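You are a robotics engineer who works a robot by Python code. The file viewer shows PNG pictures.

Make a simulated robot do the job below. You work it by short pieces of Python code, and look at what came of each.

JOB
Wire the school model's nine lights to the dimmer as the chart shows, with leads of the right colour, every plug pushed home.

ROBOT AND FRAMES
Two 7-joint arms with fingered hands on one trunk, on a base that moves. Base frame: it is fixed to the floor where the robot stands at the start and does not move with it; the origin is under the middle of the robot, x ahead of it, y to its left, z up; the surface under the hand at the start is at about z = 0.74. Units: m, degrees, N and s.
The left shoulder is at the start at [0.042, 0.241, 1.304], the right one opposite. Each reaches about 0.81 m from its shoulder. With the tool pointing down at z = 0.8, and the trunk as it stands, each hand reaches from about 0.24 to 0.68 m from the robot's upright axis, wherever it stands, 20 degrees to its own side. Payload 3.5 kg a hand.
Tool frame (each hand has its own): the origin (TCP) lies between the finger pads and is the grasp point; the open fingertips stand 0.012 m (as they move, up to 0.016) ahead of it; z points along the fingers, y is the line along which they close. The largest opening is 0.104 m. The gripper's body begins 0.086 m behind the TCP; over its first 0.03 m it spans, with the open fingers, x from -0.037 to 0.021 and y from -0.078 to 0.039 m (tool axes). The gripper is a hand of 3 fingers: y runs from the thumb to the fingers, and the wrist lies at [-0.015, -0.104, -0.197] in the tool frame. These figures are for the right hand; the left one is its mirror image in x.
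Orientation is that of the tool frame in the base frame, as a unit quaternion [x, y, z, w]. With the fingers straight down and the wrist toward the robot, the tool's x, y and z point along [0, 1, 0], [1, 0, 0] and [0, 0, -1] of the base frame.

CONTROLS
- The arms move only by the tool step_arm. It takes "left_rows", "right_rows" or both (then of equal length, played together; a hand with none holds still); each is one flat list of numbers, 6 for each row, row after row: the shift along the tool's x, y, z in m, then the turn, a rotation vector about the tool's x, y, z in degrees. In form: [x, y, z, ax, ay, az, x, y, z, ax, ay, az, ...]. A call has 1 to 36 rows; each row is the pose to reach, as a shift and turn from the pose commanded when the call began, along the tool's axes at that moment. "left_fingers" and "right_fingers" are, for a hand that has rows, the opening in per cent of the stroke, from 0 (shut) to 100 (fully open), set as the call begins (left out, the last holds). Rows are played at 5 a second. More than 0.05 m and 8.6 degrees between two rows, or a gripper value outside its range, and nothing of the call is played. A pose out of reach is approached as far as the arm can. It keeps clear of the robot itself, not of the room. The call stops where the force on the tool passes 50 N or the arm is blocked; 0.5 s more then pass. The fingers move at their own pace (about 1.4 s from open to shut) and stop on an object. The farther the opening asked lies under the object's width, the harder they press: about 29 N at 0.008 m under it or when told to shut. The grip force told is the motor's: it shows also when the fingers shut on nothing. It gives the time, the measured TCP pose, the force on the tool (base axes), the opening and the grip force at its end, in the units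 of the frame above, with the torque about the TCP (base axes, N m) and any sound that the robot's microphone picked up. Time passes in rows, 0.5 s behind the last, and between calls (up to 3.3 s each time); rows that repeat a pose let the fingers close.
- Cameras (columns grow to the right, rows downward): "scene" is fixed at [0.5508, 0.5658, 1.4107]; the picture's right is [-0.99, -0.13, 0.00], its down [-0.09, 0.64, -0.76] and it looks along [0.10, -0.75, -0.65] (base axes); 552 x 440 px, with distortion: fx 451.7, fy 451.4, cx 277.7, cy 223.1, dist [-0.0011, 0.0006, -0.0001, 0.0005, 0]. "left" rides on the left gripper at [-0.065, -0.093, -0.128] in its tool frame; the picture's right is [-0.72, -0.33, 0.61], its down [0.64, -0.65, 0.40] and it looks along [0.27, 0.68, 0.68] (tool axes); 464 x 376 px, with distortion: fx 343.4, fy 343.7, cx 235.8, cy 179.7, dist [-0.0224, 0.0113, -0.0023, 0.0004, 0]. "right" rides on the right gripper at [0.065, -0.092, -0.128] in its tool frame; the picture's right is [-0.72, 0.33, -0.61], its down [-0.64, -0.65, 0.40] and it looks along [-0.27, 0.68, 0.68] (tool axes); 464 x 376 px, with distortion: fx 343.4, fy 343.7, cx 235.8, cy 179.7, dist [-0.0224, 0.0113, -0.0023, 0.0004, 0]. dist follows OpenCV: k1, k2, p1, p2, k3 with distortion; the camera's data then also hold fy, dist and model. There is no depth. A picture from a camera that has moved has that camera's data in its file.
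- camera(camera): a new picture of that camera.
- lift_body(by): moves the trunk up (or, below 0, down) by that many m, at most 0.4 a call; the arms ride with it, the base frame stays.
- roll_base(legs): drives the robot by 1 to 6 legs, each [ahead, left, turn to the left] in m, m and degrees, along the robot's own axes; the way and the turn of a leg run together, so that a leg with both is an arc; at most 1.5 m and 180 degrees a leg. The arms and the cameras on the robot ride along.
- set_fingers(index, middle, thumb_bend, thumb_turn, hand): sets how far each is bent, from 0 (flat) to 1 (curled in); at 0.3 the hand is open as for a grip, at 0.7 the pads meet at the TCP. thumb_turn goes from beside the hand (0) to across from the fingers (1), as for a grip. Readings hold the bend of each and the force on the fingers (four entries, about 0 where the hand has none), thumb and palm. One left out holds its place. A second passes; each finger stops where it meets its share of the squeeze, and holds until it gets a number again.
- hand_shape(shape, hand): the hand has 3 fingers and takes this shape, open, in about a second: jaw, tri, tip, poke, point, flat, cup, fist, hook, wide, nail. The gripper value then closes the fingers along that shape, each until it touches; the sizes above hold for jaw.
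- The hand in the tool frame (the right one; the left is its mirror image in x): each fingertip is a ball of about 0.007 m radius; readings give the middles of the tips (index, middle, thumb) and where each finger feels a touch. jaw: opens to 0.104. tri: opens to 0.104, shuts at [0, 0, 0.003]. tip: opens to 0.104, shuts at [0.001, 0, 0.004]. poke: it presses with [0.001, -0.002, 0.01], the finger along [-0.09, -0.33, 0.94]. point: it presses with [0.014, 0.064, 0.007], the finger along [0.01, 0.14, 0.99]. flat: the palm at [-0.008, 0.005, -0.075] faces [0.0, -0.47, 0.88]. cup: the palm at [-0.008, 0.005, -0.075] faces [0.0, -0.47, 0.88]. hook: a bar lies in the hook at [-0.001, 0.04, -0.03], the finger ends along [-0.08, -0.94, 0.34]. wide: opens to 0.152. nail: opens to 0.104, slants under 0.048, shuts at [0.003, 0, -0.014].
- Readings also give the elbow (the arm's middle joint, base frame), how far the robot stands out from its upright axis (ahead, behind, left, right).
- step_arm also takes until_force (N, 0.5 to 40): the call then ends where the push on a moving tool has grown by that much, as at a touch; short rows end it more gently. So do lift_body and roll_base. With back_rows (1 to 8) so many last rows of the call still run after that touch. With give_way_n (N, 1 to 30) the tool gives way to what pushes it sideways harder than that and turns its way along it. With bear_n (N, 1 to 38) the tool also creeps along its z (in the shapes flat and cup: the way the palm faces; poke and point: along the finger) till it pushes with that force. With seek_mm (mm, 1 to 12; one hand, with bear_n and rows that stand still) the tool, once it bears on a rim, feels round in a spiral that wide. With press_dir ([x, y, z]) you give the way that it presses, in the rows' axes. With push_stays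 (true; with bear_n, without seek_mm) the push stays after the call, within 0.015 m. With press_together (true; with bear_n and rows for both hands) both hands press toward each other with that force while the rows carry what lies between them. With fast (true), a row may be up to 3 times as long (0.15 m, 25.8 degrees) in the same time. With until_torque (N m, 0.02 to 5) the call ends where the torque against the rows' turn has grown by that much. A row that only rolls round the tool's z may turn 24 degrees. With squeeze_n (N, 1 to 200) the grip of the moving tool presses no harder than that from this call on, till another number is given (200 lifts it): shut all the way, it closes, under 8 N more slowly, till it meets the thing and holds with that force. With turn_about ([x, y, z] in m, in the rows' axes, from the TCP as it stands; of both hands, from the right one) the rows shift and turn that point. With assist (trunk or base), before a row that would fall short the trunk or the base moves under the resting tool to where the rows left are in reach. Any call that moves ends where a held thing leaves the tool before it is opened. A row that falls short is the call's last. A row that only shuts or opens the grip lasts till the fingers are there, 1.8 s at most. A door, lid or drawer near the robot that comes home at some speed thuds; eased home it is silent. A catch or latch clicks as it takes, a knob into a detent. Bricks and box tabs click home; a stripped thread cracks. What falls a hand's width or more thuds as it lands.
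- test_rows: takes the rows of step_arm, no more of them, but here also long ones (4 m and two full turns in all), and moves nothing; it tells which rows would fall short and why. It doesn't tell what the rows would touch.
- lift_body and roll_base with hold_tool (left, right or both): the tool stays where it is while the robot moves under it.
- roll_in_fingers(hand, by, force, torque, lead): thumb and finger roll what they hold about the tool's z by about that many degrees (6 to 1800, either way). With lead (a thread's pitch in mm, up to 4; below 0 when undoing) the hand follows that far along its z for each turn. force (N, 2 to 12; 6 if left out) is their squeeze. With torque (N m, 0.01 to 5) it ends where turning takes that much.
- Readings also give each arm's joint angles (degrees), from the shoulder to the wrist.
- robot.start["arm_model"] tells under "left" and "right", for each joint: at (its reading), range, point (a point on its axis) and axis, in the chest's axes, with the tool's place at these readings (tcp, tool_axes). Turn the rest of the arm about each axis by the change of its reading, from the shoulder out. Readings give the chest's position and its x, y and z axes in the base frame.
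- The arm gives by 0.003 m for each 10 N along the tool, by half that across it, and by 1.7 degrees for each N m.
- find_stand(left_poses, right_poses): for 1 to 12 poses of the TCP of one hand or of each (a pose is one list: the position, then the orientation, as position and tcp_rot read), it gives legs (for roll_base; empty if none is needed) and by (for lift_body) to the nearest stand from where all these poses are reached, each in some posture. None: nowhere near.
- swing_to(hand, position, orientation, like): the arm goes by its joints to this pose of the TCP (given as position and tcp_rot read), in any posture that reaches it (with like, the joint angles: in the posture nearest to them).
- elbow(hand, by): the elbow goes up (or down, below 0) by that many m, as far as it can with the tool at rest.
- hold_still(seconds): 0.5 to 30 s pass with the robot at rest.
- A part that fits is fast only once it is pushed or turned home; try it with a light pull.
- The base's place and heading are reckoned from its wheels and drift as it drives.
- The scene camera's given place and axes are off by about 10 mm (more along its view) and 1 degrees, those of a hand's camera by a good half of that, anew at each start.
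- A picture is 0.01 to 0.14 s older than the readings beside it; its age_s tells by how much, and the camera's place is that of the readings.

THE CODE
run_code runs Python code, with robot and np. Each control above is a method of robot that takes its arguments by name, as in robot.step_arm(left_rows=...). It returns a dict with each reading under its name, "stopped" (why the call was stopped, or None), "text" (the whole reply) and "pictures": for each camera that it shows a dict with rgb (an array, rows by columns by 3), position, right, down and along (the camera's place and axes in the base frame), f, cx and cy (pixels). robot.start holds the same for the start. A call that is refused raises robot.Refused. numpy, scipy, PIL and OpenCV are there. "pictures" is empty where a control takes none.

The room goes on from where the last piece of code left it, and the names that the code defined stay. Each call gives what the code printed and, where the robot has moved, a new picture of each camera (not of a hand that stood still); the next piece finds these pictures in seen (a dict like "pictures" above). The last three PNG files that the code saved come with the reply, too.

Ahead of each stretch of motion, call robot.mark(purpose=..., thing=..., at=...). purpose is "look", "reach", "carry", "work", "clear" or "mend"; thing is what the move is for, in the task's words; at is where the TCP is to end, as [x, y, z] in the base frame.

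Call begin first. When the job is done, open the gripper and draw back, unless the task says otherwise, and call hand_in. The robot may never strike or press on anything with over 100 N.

Request:
begin()

```text
The code runs in /workdir/runs/start0.
t: 0.0
left_position: [0.386, 0.1375, 1.0428]
left_tcp_rot: [0.707, 0.708, -0.001, 0.0]
left_ft_force: [0.2, 0.1, 0.2]
left_wrist_torque: [0.02, -0.01, 0.02]
left_width: 0.1036
left_gripper_force: 0.0
left_shape: jaw
left_bend: [0.3, 0.3, 0.3, 0.97]
left_finger forces: [0.1, 0.1, 0.1, 0.0, 0.0, 0.0]
left_fingertips: [[-0.0062, 0.0585, 0.0037], [0.0109, 0.0589, 0.004], [0.0005, -0.0594, 0.0026]]
left_joint angles: [16.8, 1.4, -22.9, 137.7, -8.6, -114.9, 18.0]
left_elbow: [0.1377, 0.2377, 1.0209]
right_position: [0.4566, -0.3008, 1.024]
right_tcp_rot: [0.707, 0.707, -0.001, 0.001]
right_ft_force: [0.1, 0.6, 0.8]
right_wrist_torque: [0.0, 0.01, 0.01]
right_width: 0.1038
right_gripper_force: 0.1
right_shape: jaw
right_bend: [0.3, 0.3, 0.3, 0.97]
right_finger forces: [0.0, 0.1, 0.0, 0.1, 0.0, 0.0]
right_fingertips: [[0.0063, 0.0574, 0.0026], [-0.0116, 0.0588, 0.0044], [0.0001, -0.0589, 0.0028]]
right_joint angles: [18.3, 26.4, -0.5, 122.5, 24.2, -97.1, 14.3]
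right_elbow: [0.1352, -0.3786, 1.0504]
trunk travel left (down, up): [-0.4, 0.354]
robot x, y, heading: [0.0014, 0.0046, -0.1]
stands out: [0.533, 0.24, 0.302, 0.441]
chest position: [0.0219, -0.0005, 1.3052]
chest axes: [[0.9981, 0.0, -0.0616], [0.0, 1.0, 0.0], [0.0616, 0.0, 0.9981]]
at 0 s; pictures: scene, right, left
```

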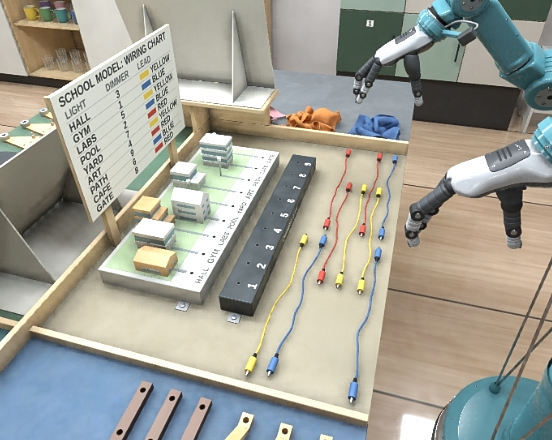

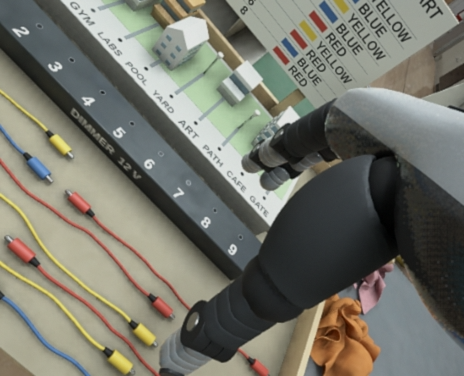

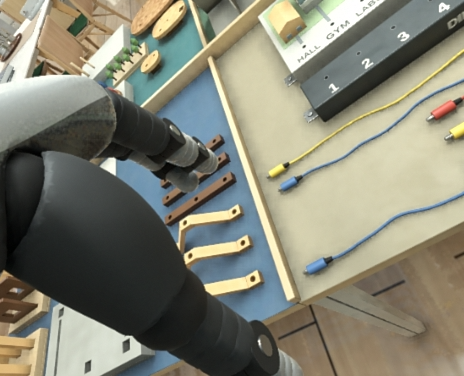

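```python
from PIL import Image
import numpy as np, cv2
print(robot.start.keys())
for k,p in robot.start['pictures'].items():
    print(k,{a:(b if a!='rgb' else b.shape) for a,b in p.items()})
P=robot.start['pictures']
def up(rgb,box=None,s=3,name='a.png'):
    im=Image.fromarray(np.asarray(rgb).astype(np.uint8))
    if box: im=im.crop(box)
    im=im.resize((int(im.width*s),int(im.height*s)),Image.LANCZOS); im.save(name)
up(P['scene']['rgb'],(40,10,200,230),5,'chart.png')
up(P['scene']['rgb'],(90,120,420,420),4,'work.png')
up(P['right']['rgb'],None,3,'right.png')
print(robot.start['arm_model'])
```

```text
dict_keys(['stopped', 'text', 't', 'left_position', 'left_tcp_rot', 'left_ft_force', 'left_wrist_torque', 'left_width', 'left_gripper_force', 'left_shape', 'left_bend', 'left_finger forces', 'left_fingertips', 'left_joint angles', 'left_elbow', 'right_position', 'right_tcp_rot', 'right_ft_force', 'right_wrist_torque', 'right_width', 'right_gripper_force', 'right_shape', 'right_bend', 'right_finger forces', 'right_fingertips', 'right_joint angles', 'right_elbow', 'trunk travel left (down, up)', 'robot x, y, heading', 'stands out', 'chest position', 'chest axes', 'pictures', 'arm_model'])
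scene {'position': array([0.5508, 0.5658, 1.4107]), 'right': array([-0.991 , -0.1339,  0.    ]), 'down': array([-0.0871,  0.6444, -0.7597]), 'along': array([ 0.1018, -0.7529, -0.6502]), 'f': 451.7, 'cx': 277.7, 'cy': 223.1, 'fy': 451.4, 'dist': array([-0.0011,  0.0006, -0.0001,  0.0005,  0.    ]), 'model': 'radial', 'age_s': 0.076, 'rgb': (440, 552, 3)}
right {'position': array([ 0.3634, -0.2345,  1.1535]), 'right': array([ 0.326 , -0.7193,  0.6135]), 'down': array([-0.6531, -0.6406, -0.404 ]), 'along': array([ 0.6836, -0.2688, -0.6786]), 'f': 343.4, 'cx': 235.8, 'cy': 179.7, 'fy': 343.7, 'dist': array([-0.0224,  0.0113, -0.0023,  0.0004,  0.    ]), 'model': 'radial', 'age_s': 0.018, 'rgb': (376, 464, 3)}
left {'position': array([0.2956, 0.0702, 1.1709]), 'right': array([-0.3257, -0.7197, -0.6131]), 'down': array([-0.6531,  0.6402, -0.4046]), 'along': array([ 0.6837,  0.2687, -0.6786]), 'f': 343.4, 'cx': 235.8, 'cy': 179.7, 'fy': 343.7, 'dist': array([-0.0224,  0.0113, -0.0023,  0.0004,  0.    ]), 'model': 'radial', 'age_s': 0.047, 'rgb': (376, 464, 3)}
{'left': {'at': [16.8, 1.42, -22.87, 137.65, -8.59, -114.88, 17.98], 'range': [[-66.0, 170.0], [-23.0, 147.0], [-147.0, 147.0], [2.0, 144.0], [-164.0, 164.0], [-115.0, 115.0], [-172.0, 172.0]], 'point': [[0.02, 0.1735, 0.0], [0.02, 0.2405, 0.0], [0.0461, 0.2428, -0.0866], [0.1326, 0.2368, -0.2812], [0.191, 0.2041, -0.2159], [0.2634, 0.1511, -0.0492], [0.2992, 0.1511, -0.091]], 'axis': [[0.0, -1.0, 0.0], [0.9573, 0.0, 0.2891], [-0.289, -0.0248, 0.957], [-0.3654, -0.9211, -0.1342], [-0.3825, 0.28, -0.8805], [-0.2346, -0.9512, -0.2006], [-0.6499, 0.0, 0.76]], 'slides': [False, False, False, False, False, False, False], 'tcp': [0.3798, 0.136, -0.2396], 'tool_axes': [[0.0, 1.0, 0.0], [0.9981, 0.0, 0.0616], [0.0616, 0.0, -0.9981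]]}, 'right': {'at': [18.34, 26.35, -0.55, 122.49, 24.24, -97.12, 14.31], 'range': [[-66.0, 170.0], [-23.0, 147.0], [-147.0, 147.0], [2.0, 144.0], [-164.0, 164.0], [-115.0, 115.0], [-172.0, 172.0]], 'point': [[0.02, -0.1735, 0.0], [0.02, -0.2405, 0.0], [0.0455, -0.2807, -0.077], [0.1324, -0.3742, -0.2476], [0.2118, -0.3629, -0.1994], [0.3349, -0.3164, -0.0633], [0.3706, -0.3164, -0.1051]], 'axis': [[0.0, -1.0, 0.0], [-0.9492, 0.0, -0.3147], [0.282, -0.4439, -0.8506], [-0.1306, -0.896, 0.4243], [0.6503, 0.2456, 0.7189], [0.1881, -0.9689, 0.1609], [0.6497, -0.0001, -0.7602]], 'slides': [False, False, False, False, False, False, False], 'tcp': [0.4513, -0.3013, -0.2537], 'tool_axes': [[-0.0002, 1.0, -0.0003], [0.9981, 0.0002, 0.0614], [0.0614, -0.0003, -0.9981]]}}
at 0 s; pictures: chart.png, work.png, right.png
```

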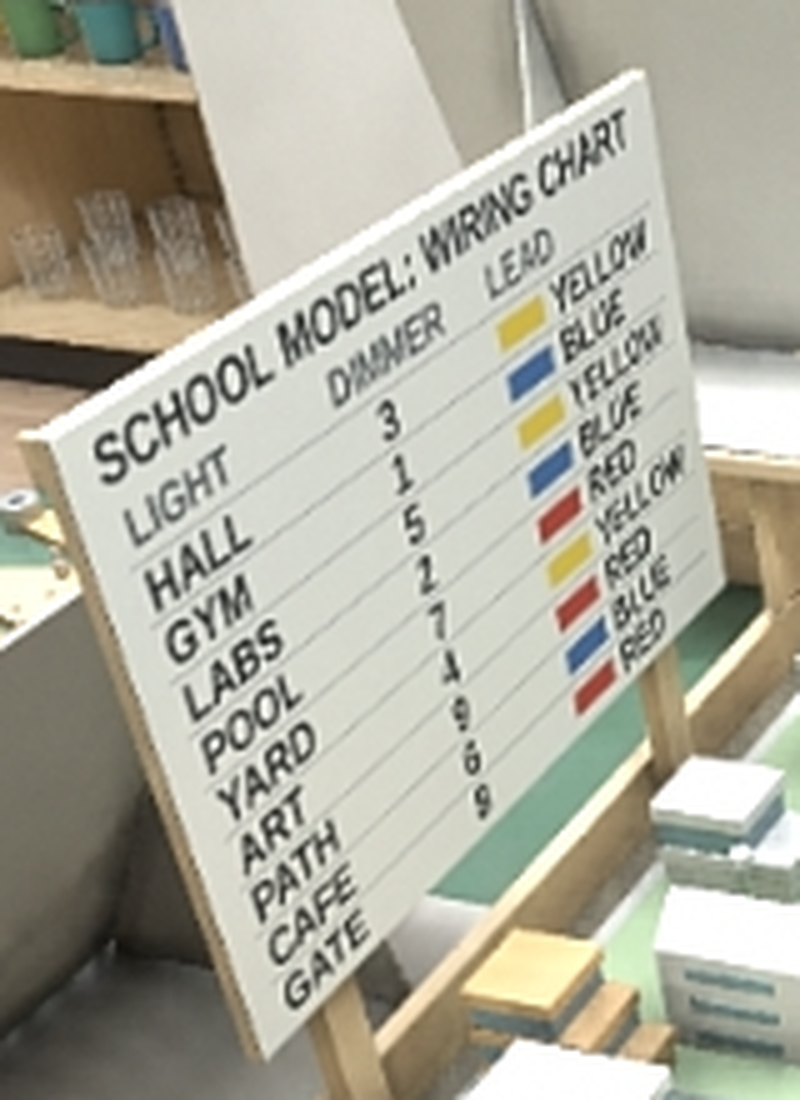

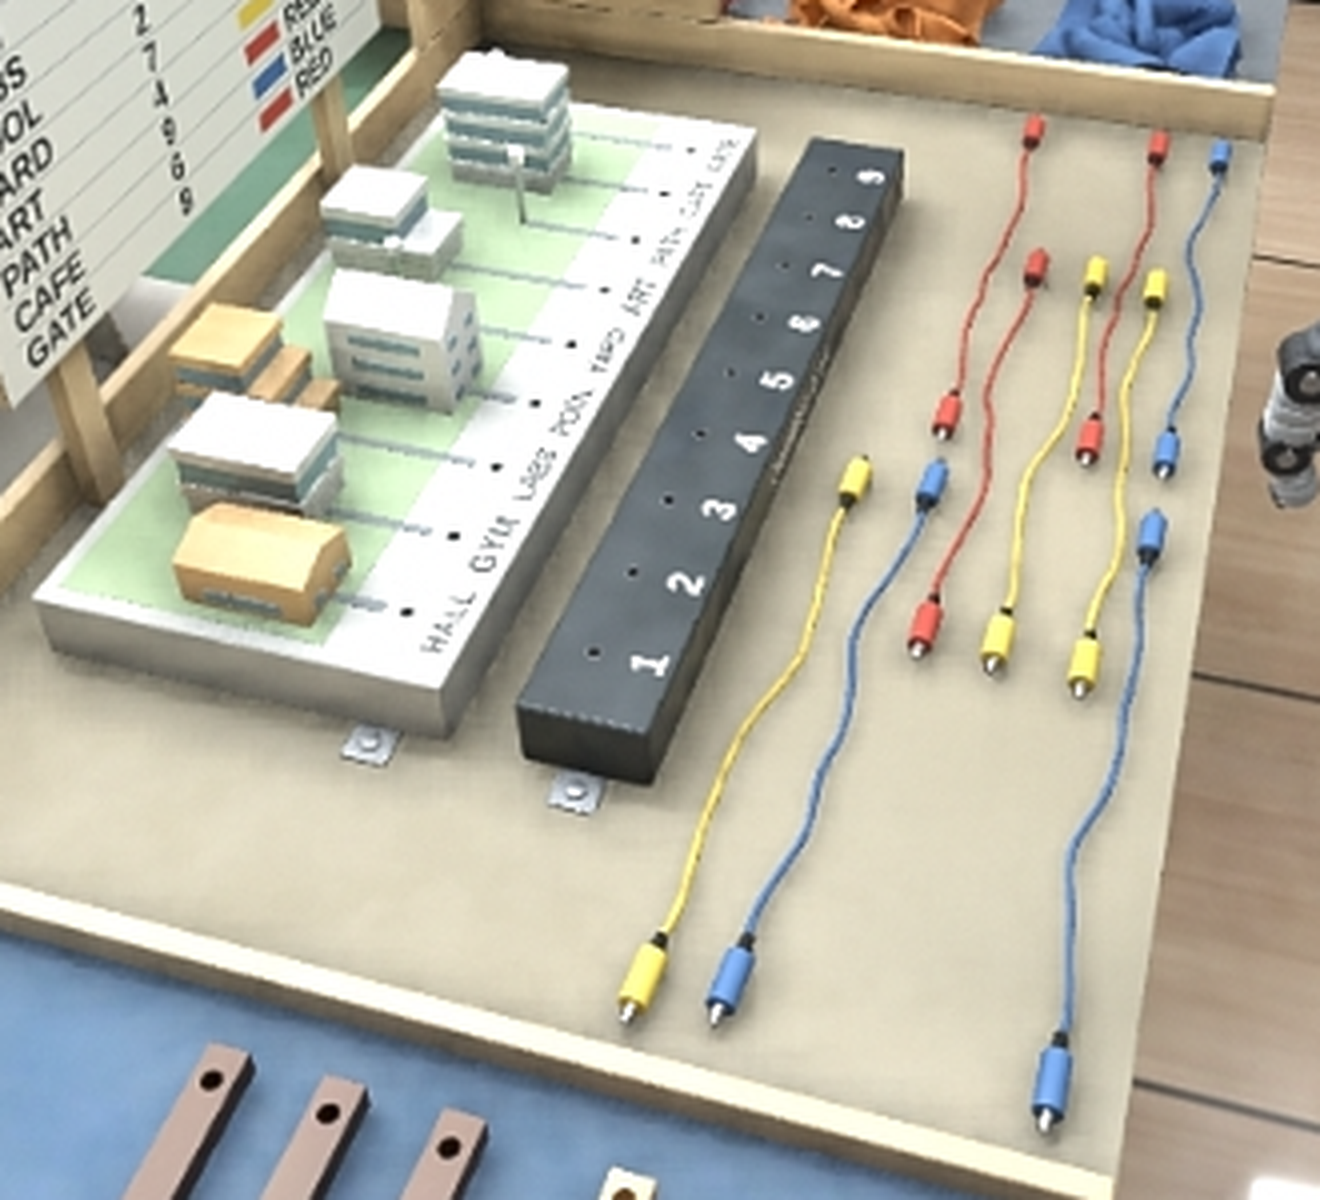

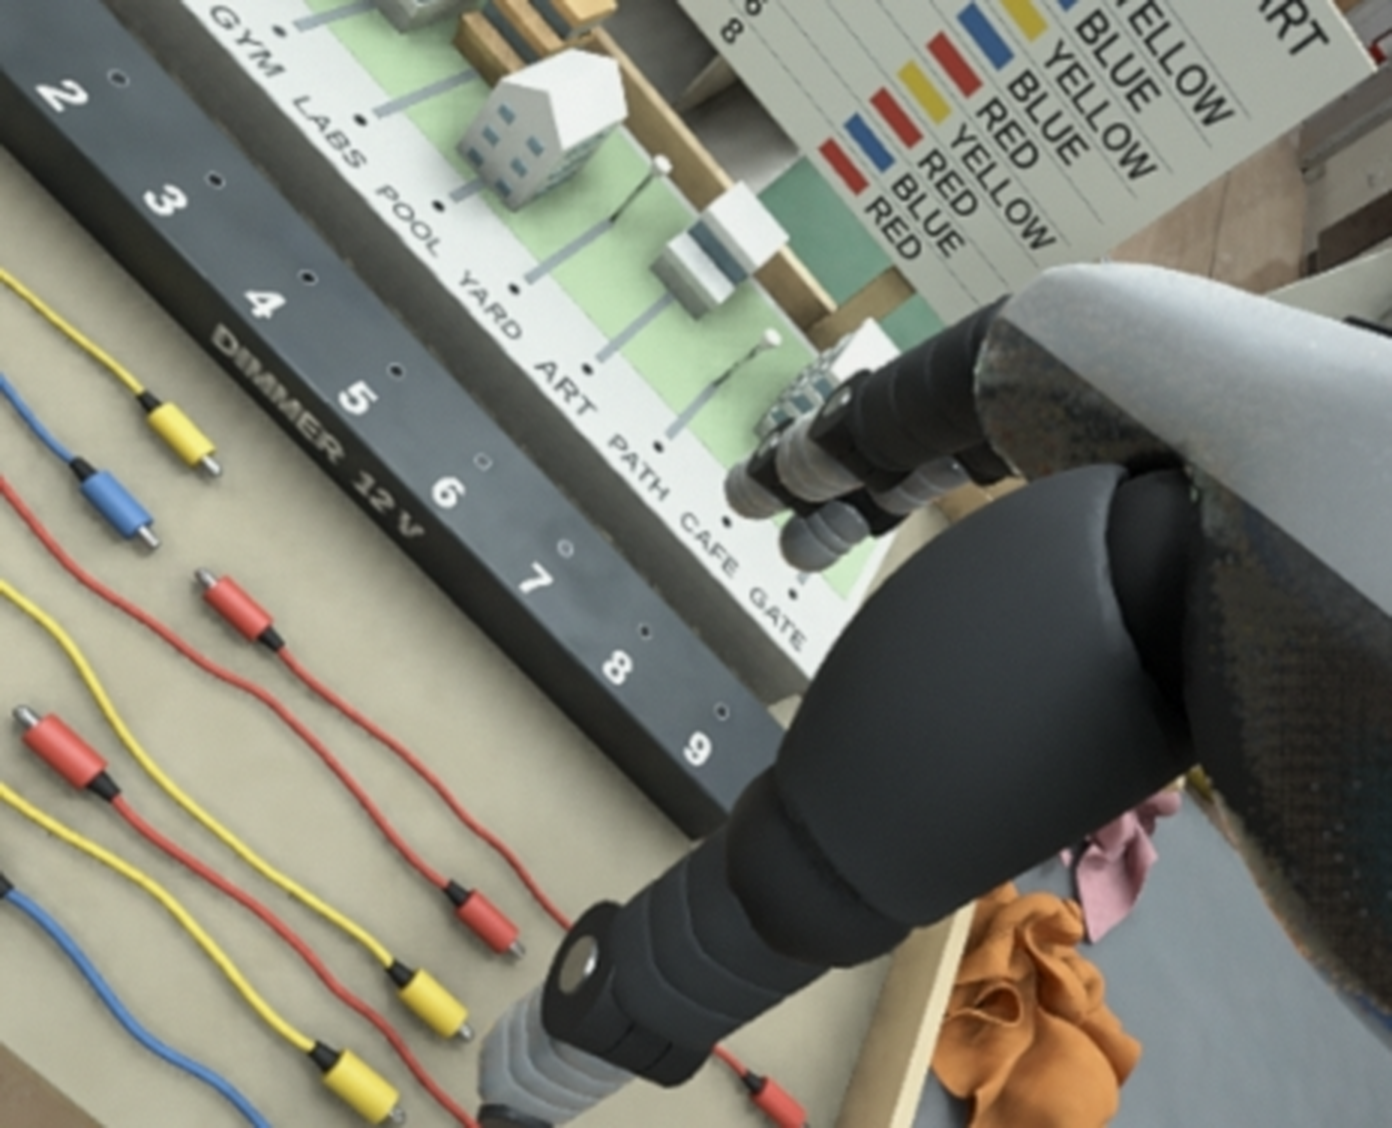

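```python
from scipy.spatial.transform import Rotation as Rot, Slerp
from scipy.optimize import least_squares
from PIL import ImageDraw
np.set_printoptions(precision=4,suppress=True,linewidth=160)
def camR(p):
    M=np.array([p['right'],p['down'],p['along']],float).T
    U,_,Vt=np.linalg.svd(M); return U@Vt
def KD(p): return np.array([[p['f'],0,p['cx']],[0,p['fy'],p['cy']],[0,0,1.]]),np.array(p['dist'],float)
def proj(p,X,R=None,c=None):
    R=camR(p) if R is None else R; c=np.array(p['position']) if c is None else c
    Y=(np.atleast_2d(X)-c)@R
    x=Y[:,0]/Y[:,2]; y=Y[:,1]/Y[:,2]; k1,k2,p1,p2,k3=p['dist']; r2=x*x+y*y
    g=1+k1*r2+k2*r2*r2+k3*r2**3
    xd=x*g+2*p1*x*y+p2*(r2+2*x*x); yd=y*g+p1*(r2+2*y*y)+2*p2*x*y
    return np.c_[p['f']*xd+p['cx'],p['fy']*yd+p['cy']]
def ray(p,uv,R=None):
    K,D=KD(p); R=camR(p) if R is None else R
    n=cv2.undistortPoints(np.array(uv,float).reshape(-1,1,2),K,D).reshape(-1,2)
    d=np.c_[n,np.ones(len(n))]@R.T
    return d/np.linalg.norm(d,axis=1)[:,None]
def onz(p,uv,z,R=None,c=None):
    d=ray(p,uv,R); c=np.array(p['position']) if c is None else c
    return c+d*((z-c[2])/d[:,2])[:,None]
def grid(rgb,box,s,name,pts=None,step=10):
    im=Image.fromarray(np.asarray(rgb).astype(np.uint8)).crop(box)
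    im=im.resize((im.width*s,im.height*s),Image.BICUBIC); d=ImageDraw.Draw(im)
    for u in range(-(-box[0]//step)*step,box[2],step):
        x=(u-box[0]+.5)*s; d.line([x,0,x,8],fill=(255,0,255)); d.text((x+2,8),str(u),fill=(255,0,255))
    for v in range(-(-box[1]//step)*step,box[3],step):
        y=(v-box[1]+.5)*s; d.line([0,y,8,y],fill=(255,0,255)); d.text((10,y-5),str(v),fill=(255,0,255))
    if pts is not None:
        for u,v in pts:
            x=(u-box[0]+.5)*s; y=(v-box[1]+.5)*s; d.ellipse([x-2,y-2,x+2,y+2],fill=(0,255,0))
    im.save(name)
def dark(rgb,uv,r=2.6,it=4):
    g=np.asarray(rgb,float).mean(2); u,v=uv
    yy,xx=np.mgrid[0:g.shape[0],0:g.shape[1]]
    for _ in range(it):
        d=np.hypot(xx-u,yy-v); m=d<=r; ring=(d>r)&(d<r+1.5)
        w=np.clip(np.median(g[ring])-g,0,None)*m; w=np.clip(w-0.25*w.max(),0,None)
        if w.sum()==0: break
        u=(w*xx).sum()/w.sum(); v=(w*yy).sum()/w.sum()
    return np.array([u,v])
names=['HALL','GYM','LABS','POOL','YARD','ART','PATH','CAFE','GATE']
sM=[(407,611),(454,535),(496,467),(535,403),(571,344),(604,289),(635,240),(664,193),(691,150)]
sD=[(594,652),(632,572),(668,499),(699,434),(731,373),(759,317),(784,266),(809,217),(832,171)]
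cvs=lambda q:(q[0]/4+90-.5,q[1]/4+120-.5)
obs={}
for i in range(9):
    obs['scene',names[i]]=dark(P['scene']['rgb'],cvs(sM[i]),2.2); obs['scene',f'D{i+1}']=dark(P['scene']['rgb'],cvs(sD[i]),1.8)
rM=[None,(280,31),(359,120),(438,205),(513,289),(587,369),(658,446),(727,521),(793,594)]
rD=[None,(118,77),(215,179),(307,277),(395,370),(483,461),(565,548),(645,631),(722,711)]
for i in range(1,9):
    obs['right',names[i]]=dark(P['right']['rgb'],np.array(rM[i])/3-.5); obs['right',f'D{i+1}']=dark(P['right']['rgb'],np.array(rD[i])/3-.5,2)
def tri(ps,uvs):
    A=np.zeros((3,3));b=np.zeros(3)
    for p,uv in zip(ps,uvs):
        d=ray(p,uv)[0]; M=np.eye(3)-np.outer(d,d); A+=M; b+=M@p['position']
    return np.linalg.solve(A,b)
for k in names[1:]+[f'D{i}' for i in range(2,10)]:
    X=tri([P['scene'],P['right']],[obs['scene',k],obs['right',k]])
    print(k,X,obs['scene',k],obs['right',k],proj(P['scene'],X)[0]-obs['scene',k])
grid(P['left']['rgb'],(250,0,464,140),6,'l1.png')
grid(P['left']['rgb'],(250,130,464,310),6,'l2.png')
grid(P['right']['rgb'],(0,110,180,376),5,'r1.png')
```

```text
GYM [ 0.7906 -0.0573  0.7829] [203.0076 253.5347] [92.5756  9.917 ] [-2.5306 -3.1024]
LABS [ 0.7825 -0.1111  0.7826] [213.625  236.3523] [119.6085  39.5901] [-2.55   -3.2911]
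POOL [ 0.7741 -0.1649  0.7829] [223.3739 220.3827] [145.6664  68.1903] [-2.4938 -3.3998]
YARD [ 0.7656 -0.2185  0.7832] [232.4127 205.6661] [170.9164  95.9105] [-2.4314 -3.5165]
ART [ 0.7572 -0.2718  0.7837] [240.6601 192.    ] [195.2628 122.6359] [-2.3165 -3.567 ]
PATH [ 0.7485 -0.3248  0.7841] [248.438  179.5504] [218.9351 148.5187] [-2.2722 -3.7492]
CAFE [ 0.7401 -0.3774  0.7846] [255.57 168.  ] [241.7495 173.4761] [-2.1933 -3.8968]
GATE [ 0.731  -0.4294  0.7857] [262.3434 157.0408] [263.7774 197.6209] [-2.0696 -3.9798]
D2 [ 0.698  -0.0441  0.7822] [247.7156 262.5593] [39.1611 25.7312] [-2.8591 -2.8295]
D3 [ 0.6899 -0.0982  0.7819] [256.6307 244.5221] [71.3147 59.647 ] [-2.8799 -2.9871]
D4 [ 0.6821 -0.152   0.7817] [264.6085 228.    ] [102.044   92.0734] [-2.8211 -3.0785]
D5 [ 0.6735 -0.2056  0.7822] [272.2539 212.6995] [131.6663 123.1709] [-2.8043 -3.2367]
D6 [ 0.6648 -0.2592  0.7826] [279.5175 198.7531] [160.4592 153.2296] [-2.8719 -3.5299]
D7 [ 0.6563 -0.3125  0.7826] [286.     185.8429] [188.     182.3438] [-2.81   -3.6886]
D8 [ 0.648  -0.3653  0.7828] [291.911 174.   ] [214.498  209.9762] [-2.7629 -3.9003]
D9 [ 0.6389 -0.4174  0.7854] [297.565 162.   ] [240.0568 236.6791] [-2.4999 -3.8051]
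at 0 s; pictures: l1.png, l2.png, r1.png
```

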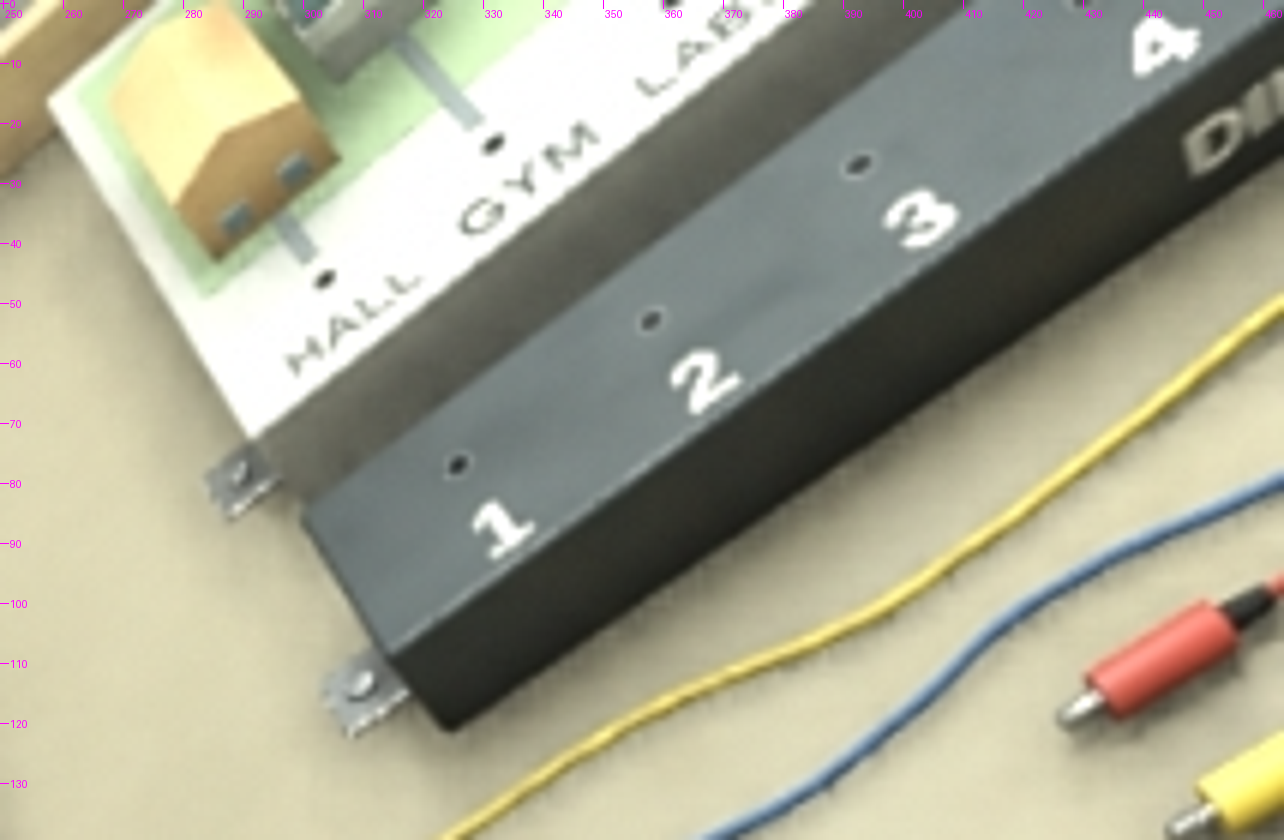

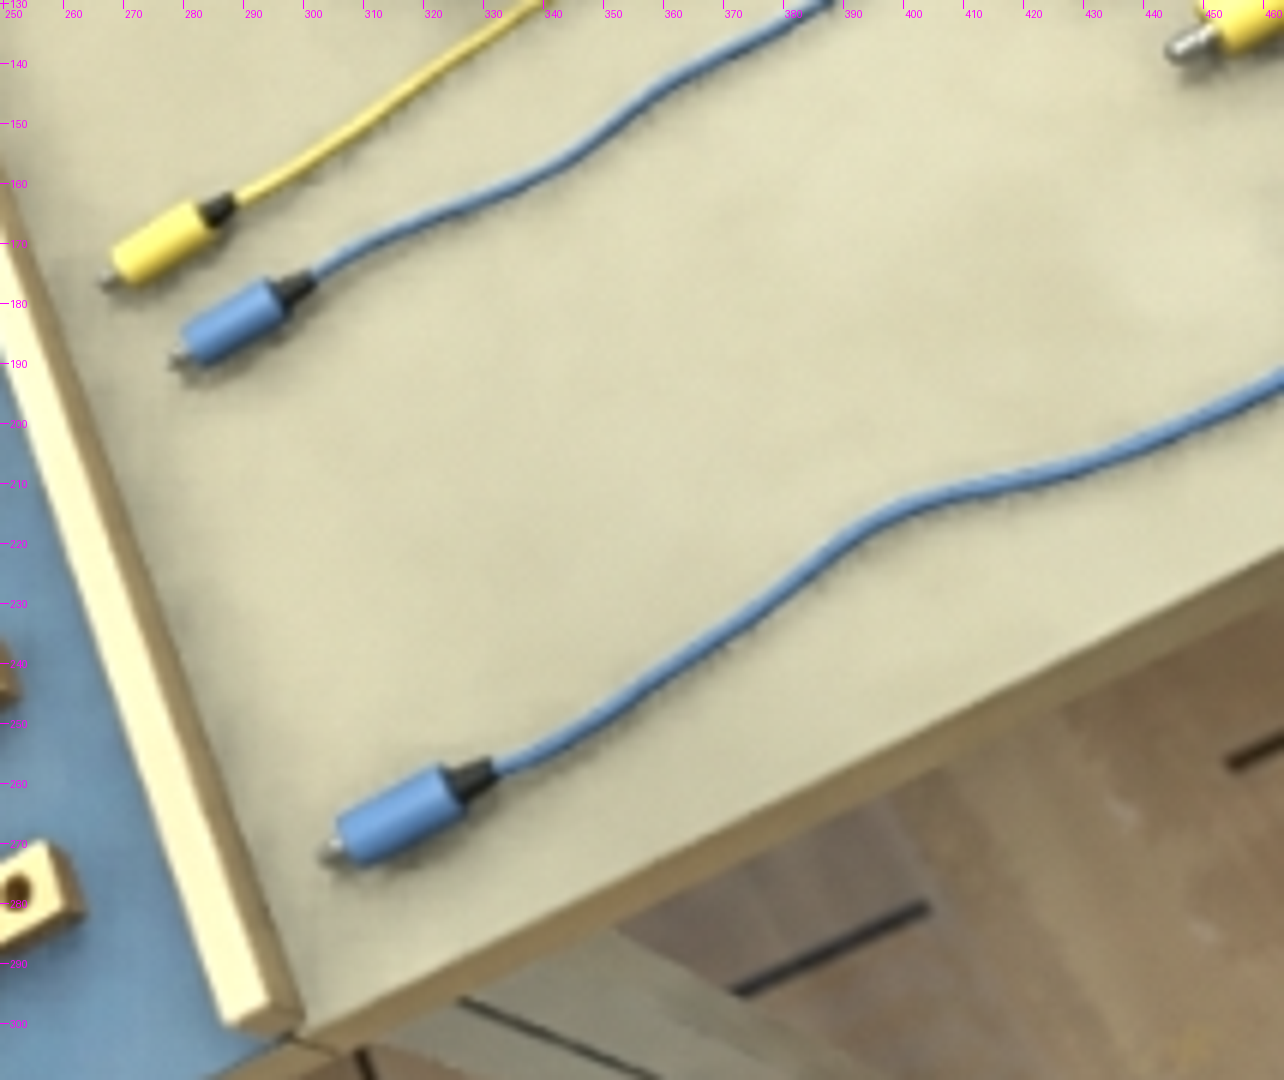

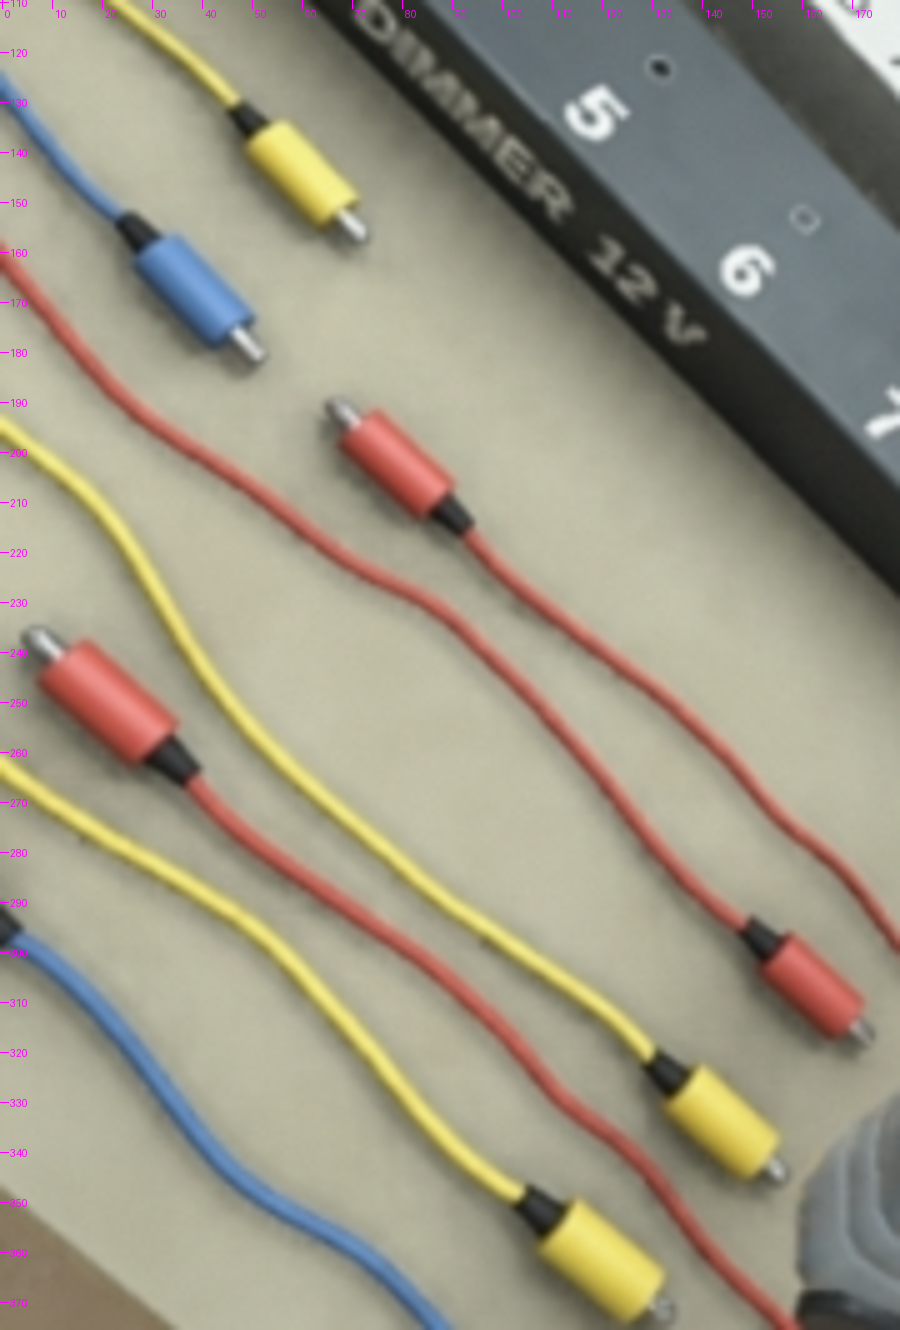

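```python
def pose(r,h): return np.array(r[h+'_position'],float),Rot.from_quat(r[h+'_tcp_rot']).as_matrix()
def tips(r,h):
    p,R=pose(r,h); return p+np.array(r[h+'_fingertips'])@R.T
def overlay(p,box,s,balls=(),pts=(),R=None,c=None,lines=()):
    im=Image.fromarray(np.asarray(p['rgb']).astype(np.uint8)).crop(box)
    im=im.resize((int(im.width*s),int(im.height*s)),Image.BICUBIC); d=ImageDraw.Draw(im)
    cc=np.array(p['position']) if c is None else c; RR=camR(p) if R is None else R
    T=lambda uv:((uv[0]-box[0]+.5)*s,(uv[1]-box[1]+.5)*s)
    for X,rad in balls:
        x,y=T(proj(p,X,R,c)[0]); rr=rad*p['f']/((X-cc)@RR[:,2])*s
        d.ellipse([x-rr,y-rr,x+rr,y+rr],outline=(0,255,0))
    for X in pts:
        x,y=T(proj(p,X,R,c)[0]); d.ellipse([x-1.5,y-1.5,x+1.5,y+1.5],fill=(255,0,255))
    for L in lines:
        d.line([T(q) for q in proj(p,np.array(L),R,c)],fill=(0,255,255))
    return im
def hcat(ims,name):
    W=sum(i.width for i in ims);H=max(i.height for i in ims); o=Image.new('RGB',(W,H)); x=0
    for i in ims: o.paste(i,(x,0)); x+=i.width
    o.save(name)
S=robot.start
bl=[(t,.007) for h in('left','right') for t in tips(S,h)]
hcat([overlay(P['scene'],(345,60,435,120),7,bl),overlay(P['scene'],(395,200,535,260),7,bl)],'a.png')
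hcat([overlay(P['right'],(230,140,310,200),8,bl),overlay(P['left'],(150,135,230,200),8,bl)],'b.png')
def colmask(rgb,col):
    a=np.asarray(rgb,float); r,g,b=a[...,0],a[...,1],a[...,2]; s=a.sum(2)+1
    if col=='R': return np.clip(((r-g)/s-0.03)/0.14,0,1)
    if col=='B': return np.clip(((b-r)/s+0.05)/0.2,0,1)
    if col=='Y': return np.clip(((np.minimum(r,g)-b)/s-0.07)/0.11,0,1)*np.clip((g/r-0.75)/0.1,0,1)
def body(rgb,col,uv,rad):
    m=colmask(rgb,col); s=6
    M=cv2.resize(m.astype(np.float32),None,fx=s,fy=s,interpolation=cv2.INTER_CUBIC)>0.5
    k=int(rad*s)*2+1
    M=cv2.morphologyEx(M.astype(np.uint8),cv2.MORPH_OPEN,cv2.getStructuringElement(cv2.MORPH_ELLIPSE,(k,k)))
    n,lab,st,cen=cv2.connectedComponentsWithStats(M); cen=(cen+.5)/s-.5
    i=1+np.argmin(np.linalg.norm(cen[1:]-uv,axis=1)); return cen[i],st[i,4]/s/s
pl={'scene':dict(Y1L=(250.5,364),Y1R=(303.5,240),B1L=(272.5,365),B1R=(322.5,241),B2L=(353,390),B2R=(378,254),R1L=(321.5,276),R1R=(349,187),Y2L=(339.5,280),Y2R=(363.5,189),Y3L=(361,285.5),Y3R=(379,192),R2L=(327,223),R2R=(348.5,153),R3L=(362.5,229),R3R=(379.5,157),B3L=(381.5,232),B3R=(395,159)),
'right':dict(Y1R=(59.5,143.5),B1R=(38.5,167),R2L=(78.5,202),R3L=(21,250),R1R=(162,306.5),Y2R=(144,334),Y3R=(120,361),R2R=(260,368)),
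'left':dict(Y1L=(276,170),B1L=(288,183),B2L=(316,265),R1L=(443,109))}
for c in pl:
    for k,uv in pl[c].items():
        obs[c,k],a=body(P[c]['rgb'],k[0],np.array(uv),1.8 if c=='scene' else 2.6); print(c,k,obs[c,k],round(a))
for k,uv in dict(HALL=(303.5,46),GYM=(331.5,23.5),D1=(325.7,77),D2=(358,53),D3=(392.5,27)).items():
    obs['left',k]=dark(P['left']['rgb'],uv,2.4); print(k,obs['left',k])
```

```text
Traceback (most recent call last):
  File "code3", line 25, in <module>
    hcat([overlay(P['right'],(230,140,310,200),8,bl),overlay(P['left'],(150,135,230,200),8,bl)],'b.png')
          ~~~~~~~^^^^^^^^^^^^^^^^^^^^^^^^^^^^^^^^^^^
  File "code3", line 12, in overlay
    d.ellipse([x-rr,y-rr,x+rr,y+rr],outline=(0,255,0))
    ~~~~~~~~~^^^^^^^^^^^^^^^^^^^^^^^^^^^^^^^^^^^^^^^^^
ValueError: x1 must be greater than or equal to x0
at 0 s; pictures: a.png
```

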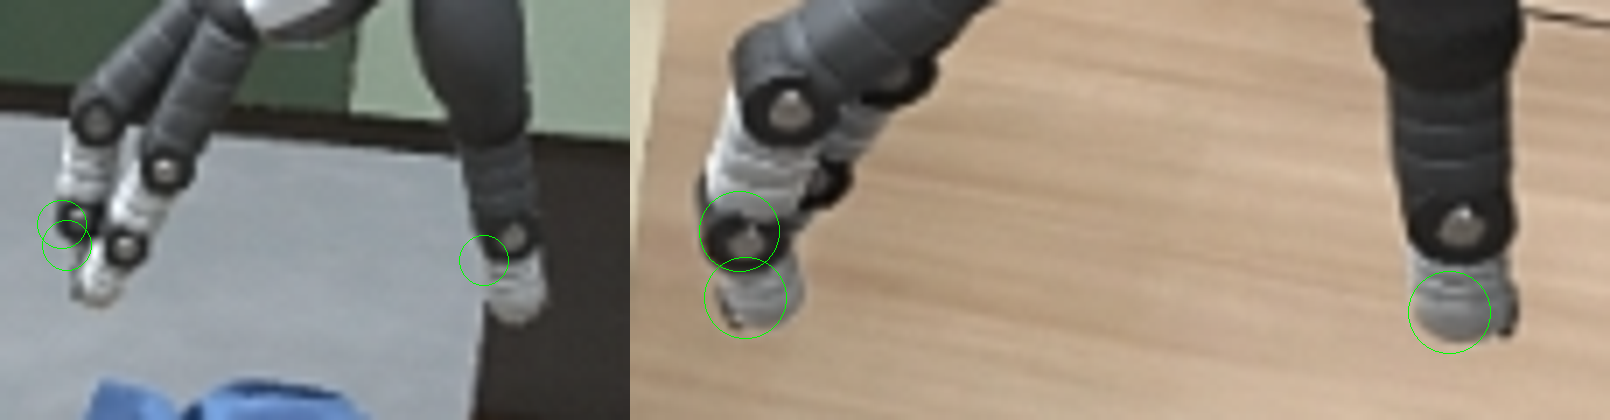

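```python
def overlay(p,box,s,balls=(),pts=(),R=None,c=None,lines=()):
    im=Image.fromarray(np.asarray(p['rgb']).astype(np.uint8)).crop(box)
    im=im.resize((int(im.width*s),int(im.height*s)),Image.BICUBIC); d=ImageDraw.Draw(im)
    cc=np.array(p['position']) if c is None else c; RR=camR(p) if R is None else R
    T=lambda uv:((uv[0]-box[0]+.5)*s,(uv[1]-box[1]+.5)*s)
    for X,rad in balls:
        if (X-cc)@RR[:,2]<0.03: continue
        x,y=T(proj(p,X,R,c)[0]); rr=rad*p['f']/((X-cc)@RR[:,2])*s
        d.ellipse([x-rr,y-rr,x+rr,y+rr],outline=(0,255,0))
    for X in pts:
        if (X-cc)@RR[:,2]<0.03: continue
        x,y=T(proj(p,X,R,c)[0]); d.ellipse([x-1.5,y-1.5,x+1.5,y+1.5],fill=(255,0,255))
    for L in lines:
        d.line([T(q) for q in proj(p,np.array(L),R,c)],fill=(0,255,255))
    return im
hcat([overlay(P['right'],(230,140,310,200),8,bl),overlay(P['left'],(150,135,230,200),8,bl)],'b.png')
def colmask(rgb,col):
    a=np.asarray(rgb,float); r,g,b=a[...,0],a[...,1],a[...,2]; s=a.sum(2)+1
    if col=='R': return np.clip(((r-g)/s-0.03)/0.14,0,1)
    if col=='B': return np.clip(((b-r)/s+0.05)/0.2,0,1)
    if col=='Y': return np.clip(((np.minimum(r,g)-b)/s-0.07)/0.11,0,1)*np.clip((g/(r+1)-0.75)/0.1,0,1)
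def body(rgb,col,uv,rad):
    m=colmask(rgb,col); s=6
    M=cv2.resize(m.astype(np.float32),None,fx=s,fy=s,interpolation=cv2.INTER_CUBIC)>0.5
    k=int(rad*s)*2+1
    M=cv2.morphologyEx(M.astype(np.uint8),cv2.MORPH_OPEN,cv2.getStructuringElement(cv2.MORPH_ELLIPSE,(k,k)))
    n,lab,st,cen=cv2.connectedComponentsWithStats(M); cen=(cen+.5)/s-.5
    i=1+np.argmin(np.linalg.norm(cen[1:]-uv,axis=1)); return cen[i],st[i,4]/s/s
pl={'scene':dict(Y1L=(250.5,364),Y1R=(303.5,240),B1L=(272.5,365),B1R=(322.5,241),B2L=(353,390),B2R=(378,254),R1L=(321.5,276),R1R=(349,187),Y2L=(339.5,280),Y2R=(363.5,189),Y3L=(361,285.5),Y3R=(379,192),R2L=(327,223),R2R=(348.5,153),R3L=(362.5,229),R3R=(379.5,157),B3L=(381.5,232),B3R=(395,159)),
'right':dict(Y1R=(59.5,143.5),B1R=(38.5,167),R2L=(78.5,202),R3L=(21,250),R1R=(162,306.5),Y2R=(144,334),Y3R=(120,361),R2R=(260,368)),
'left':dict(Y1L=(276,170),B1L=(288,183),B2L=(316,265),R1L=(443,109))}
for c in pl:
    for k,uv in pl[c].items():
        obs[c,k],a=body(P[c]['rgb'],k[0],np.array(uv),1.8 if c=='scene' else 2.6); print(c,k,obs[c,k],round(a))
for k,uv in dict(HALL=(303.5,46),GYM=(331.5,23.5),D1=(325.7,77),D2=(358,53),D3=(392.5,27)).items():
    obs['left',k]=dark(P['left']['rgb'],uv,2.4); print(k,obs['left',k])
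for h in('left','right'):
    print(proj(P['scene'],tips(S,h)),proj(P[h],tips(S,h)))
```

```text
scene Y1L [251.0652 364.0917] 106
scene Y1R [303.8388 239.9831] 53
scene B1L [272.4975 363.8649] 130
scene B1R [322.7283 240.2693] 64
scene B2L [352.8625 389.4954] 148
scene B2R [377.5347 252.9827] 68
scene R1L [321.217 275.077] 76
scene R1R [348.5823 186.4816] 47
scene Y2L [339.6272 279.1496] 60
scene Y2R [363.6331 188.2893] 40
scene Y3L [361.1474 285.1489] 65
scene Y3R [378.5085 192.0256] 47
scene R2L [326.7401 222.5041] 53
scene R2R [347.9609 152.3503] 38
scene R3L [362.3646 228.6081] 55
scene R3R [379.1729 156.4197] 42
scene B3L [381.3348 231.9875] 56
scene B3R [394.6133 158.5389] 35
right Y1R [ 58.9568 144.2197] 250
right B1R [ 37.7462 167.2064] 304
right R2L [ 79.0158 202.7152] 273
right R3L [ 21.207  250.3254] 395
right R1R [161.6811 306.9428] 257
right Y2R [143.5851 334.3252] 307
right Y3R [119.4927 362.0539] 367
right R2R [258.9541 367.971 ] 194
left Y1L [277.2516 170.6499] 142
left B1L [288.8514 183.3215] 148
left B2L [316.4292 265.6837] 219
left R1L [443.92   109.3585] 275
HALL [303.7929  46.0921]
GYM [331.8393  23.5467]
D1 [325.8422  77.1068]
D2 [358.0035  53.0035]
D3 [392.794   26.9947]
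[[410.1379 232.5614]
 [410.9979 242.0807]
 [511.5316 244.1678]] [[216.5014 171.8665]
 [197.2446 189.538 ]
 [292.3272 381.3777]]
[[354.1139  94.581 ]
 [353.3787  91.5471]
 [413.6597  96.7317]] [[254.2563 168.9457]
 [273.1725 187.2307]
 [177.7923 370.3912]]
at 0 s; pictures: b.png
```

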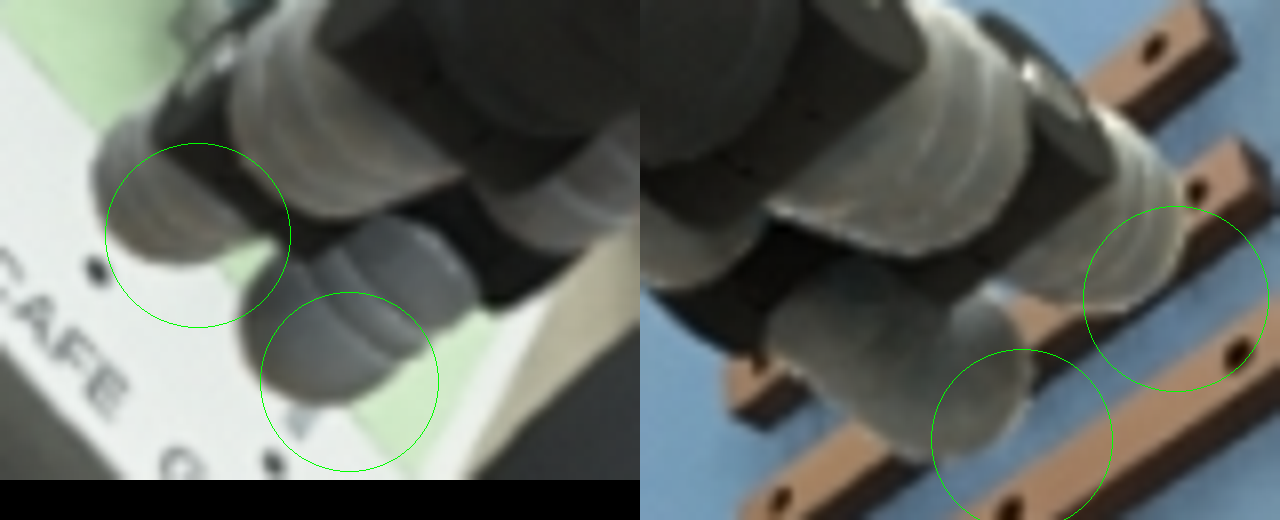

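```python
FT={'index':[0.0062,0.0586,0.0034],'middle':[-0.0112,0.0588,0.004],'thumb':[0,-0.0593,0.0025]}
def ftw(r,h,f):
    p,R=pose(r,h); v=np.array(FT[f])*([-1,1,1] if h=='left' else 1); return p+R@v
fixed=[('scene',ftw(S,'right','index'),(358.4,99.9),.7),('scene',ftw(S,'right','thumb'),(418.4,101.9),.7),('scene',ftw(S,'left','middle'),(413.4,240.6),1.),('scene',ftw(S,'left','thumb'),(514.2,242.8),1.),
('right',ftw(S,'right','index'),(251.75,162),2),('right',ftw(S,'right','middle'),(270.1,179.75),2),('left',ftw(S,'left','index'),(207,162.6),2),('left',ftw(S,'left','middle'),(187.9,181),2)]
plugs=list(pl['scene'])
cams=['scene','left','right']
def corr(p,e):
    R=camR(p); return R@Rot.from_rotvec(e[3:]).as_matrix(), np.array(p['position'])+R@e[:3]
def unpack(x):
    E={c:x[6*i:6*i+6] for i,c in enumerate(cams)}; X={}
    mx,my,ma,dx,dy,da,pitch,zs,zp=x[18:27]
    for i in range(9):
        X[names[i]]=np.array([mx+(i-4)*pitch*np.sin(ma),my-(i-4)*pitch*np.cos(ma),zs])
        X[f'D{i+1}']=np.array([dx+(i-4)*pitch*np.sin(da),dy-(i-4)*pitch*np.cos(da),zs])
    for i,k in enumerate(plugs): X[k]=np.r_[x[27+2*i:29+2*i],zp]
    return E,X
def res(x):
    E,X=unpack(x); r=[]; C={c:corr(P[c],E[c]) for c in cams}
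    for (c,k),uv in obs.items(): r+=list((proj(P[c],X[k],*C[c])[0]-uv)/(0.5 if k in plugs else 0.3))
    for c,Xw,uv,s in fixed: r+=list((proj(P[c],Xw,*C[c])[0]-uv)/s)
    r+=list(E['scene']/[.007,.007,.012,.012,.012,.012])
    for c in('left','right'): r+=list(E[c]/[.004,.004,.005,.007,.007,.007])
    return np.array(r)
x0=np.r_[np.zeros(18),.76,-.22,-.15,.67,-.2,-.15,.055,.78,.75,np.concatenate([onz(P['scene'],obs['scene',k],.75)[0,:2] for k in plugs])]
sol=least_squares(res,x0,x_scale=.01); E,X=unpack(sol.x); sd=np.sqrt(np.diag(np.linalg.inv(sol.jac.T@sol.jac)))
print(sol.cost*2,len(sol.fun)); print(E); print(sol.x[18:27],sd[18:27]); print(sol.fun[-34:])
for k in X: print(k,X[k])
Cs=corr(P['scene'],E['scene'])
for n,uv in dict(dim_bottom=(90+655/4-.5,120+784/4-.5),dim_top=(90+645/4-.5,120+728/4-.5)).items(): print(n,onz(P['scene'],uv,sol.x[25],*Cs),onz(P['scene'],uv,sol.x[26]-.007,*Cs))
```

```text
38.668688200552836 172
{'scene': array([ 0.0008,  0.0119, -0.0162,  0.0193, -0.0157, -0.0008]), 'left': array([ 0.0032,  0.0035,  0.0074, -0.0049,  0.0085, -0.0054]), 'right': array([ 0.001 ,  0.0033, -0.0052, -0.0033, -0.0017,  0.0025])}
[ 0.7794 -0.2238 -0.1419  0.6833 -0.2104 -0.1424  0.056   0.7787  0.7473] [0.0019 0.0014 0.003  0.0015 0.0012 0.0028 0.0002 0.0016 0.0016]
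[ 0.4518  0.7548 -0.3137 -0.1194  0.9902  0.4336 -1.1965 -0.1989  0.442   0.0574  0.6287  0.1112  0.029   0.3561 -0.3363  0.7238  0.1159  1.6962 -1.3518
  1.607  -1.3118 -0.0657  0.8028  0.8861  1.471  -0.7033  1.2076 -0.7696  0.2455  0.8362 -1.0421 -0.4746 -0.2449  0.3622]
HALL [ 0.8111 -0.002   0.7787]
D1 [0.7151 0.0114 0.7787]
GYM [ 0.8032 -0.0574  0.7787]
D2 [ 0.7072 -0.044   0.7787]
LABS [ 0.7953 -0.1129  0.7787]
D3 [ 0.6992 -0.0995  0.7787]
POOL [ 0.7873 -0.1683  0.7787]
D4 [ 0.6913 -0.1549  0.7787]
YARD [ 0.7794 -0.2238  0.7787]
D5 [ 0.6833 -0.2104  0.7787]
ART [ 0.7715 -0.2792  0.7787]
D6 [ 0.6754 -0.2658  0.7787]
PATH [ 0.7636 -0.3347  0.7787]
D7 [ 0.6674 -0.3213  0.7787]
CAFE [ 0.7557 -0.3902  0.7787]
D8 [ 0.6595 -0.3767  0.7787]
GATE [ 0.7477 -0.4456  0.7787]
D9 [ 0.6515 -0.4322  0.7787]
Y1L [0.6614 0.162  0.7473]
Y1R [ 0.6061 -0.1633  0.7473]
B1L [0.6259 0.157  0.7473]
B1R [ 0.5643 -0.1671  0.7473]
B2L [0.4916 0.1855 0.7473]
B2R [ 0.4457 -0.1421  0.7473]
R1L [ 0.5594 -0.0591  0.7473]
R1R [ 0.5131 -0.3847  0.7473]
Y2L [ 0.5226 -0.0542  0.7473]
Y2R [ 0.4751 -0.3806  0.7473]
Y3L [ 0.4798 -0.0437  0.7473]
Y3R [ 0.4382 -0.3708  0.7473]
R2L [ 0.5594 -0.2286  0.7473]
R2R [ 0.5193 -0.5544  0.7473]
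R3L [ 0.4783 -0.2175  0.7473]
R3R [ 0.4324 -0.5434  0.7473]
B3L [ 0.4357 -0.2132  0.7473]
B3R [ 0.3902 -0.5375  0.7473]
dim_bottom [[0.6712 0.0853 0.7787]] [[0.6787 0.055  0.7403]]
dim_top [[0.6817 0.0543 0.7787]] [[0.6899 0.0221 0.7403]]
at 0 s; pictures: none, as the robot has not moved
```

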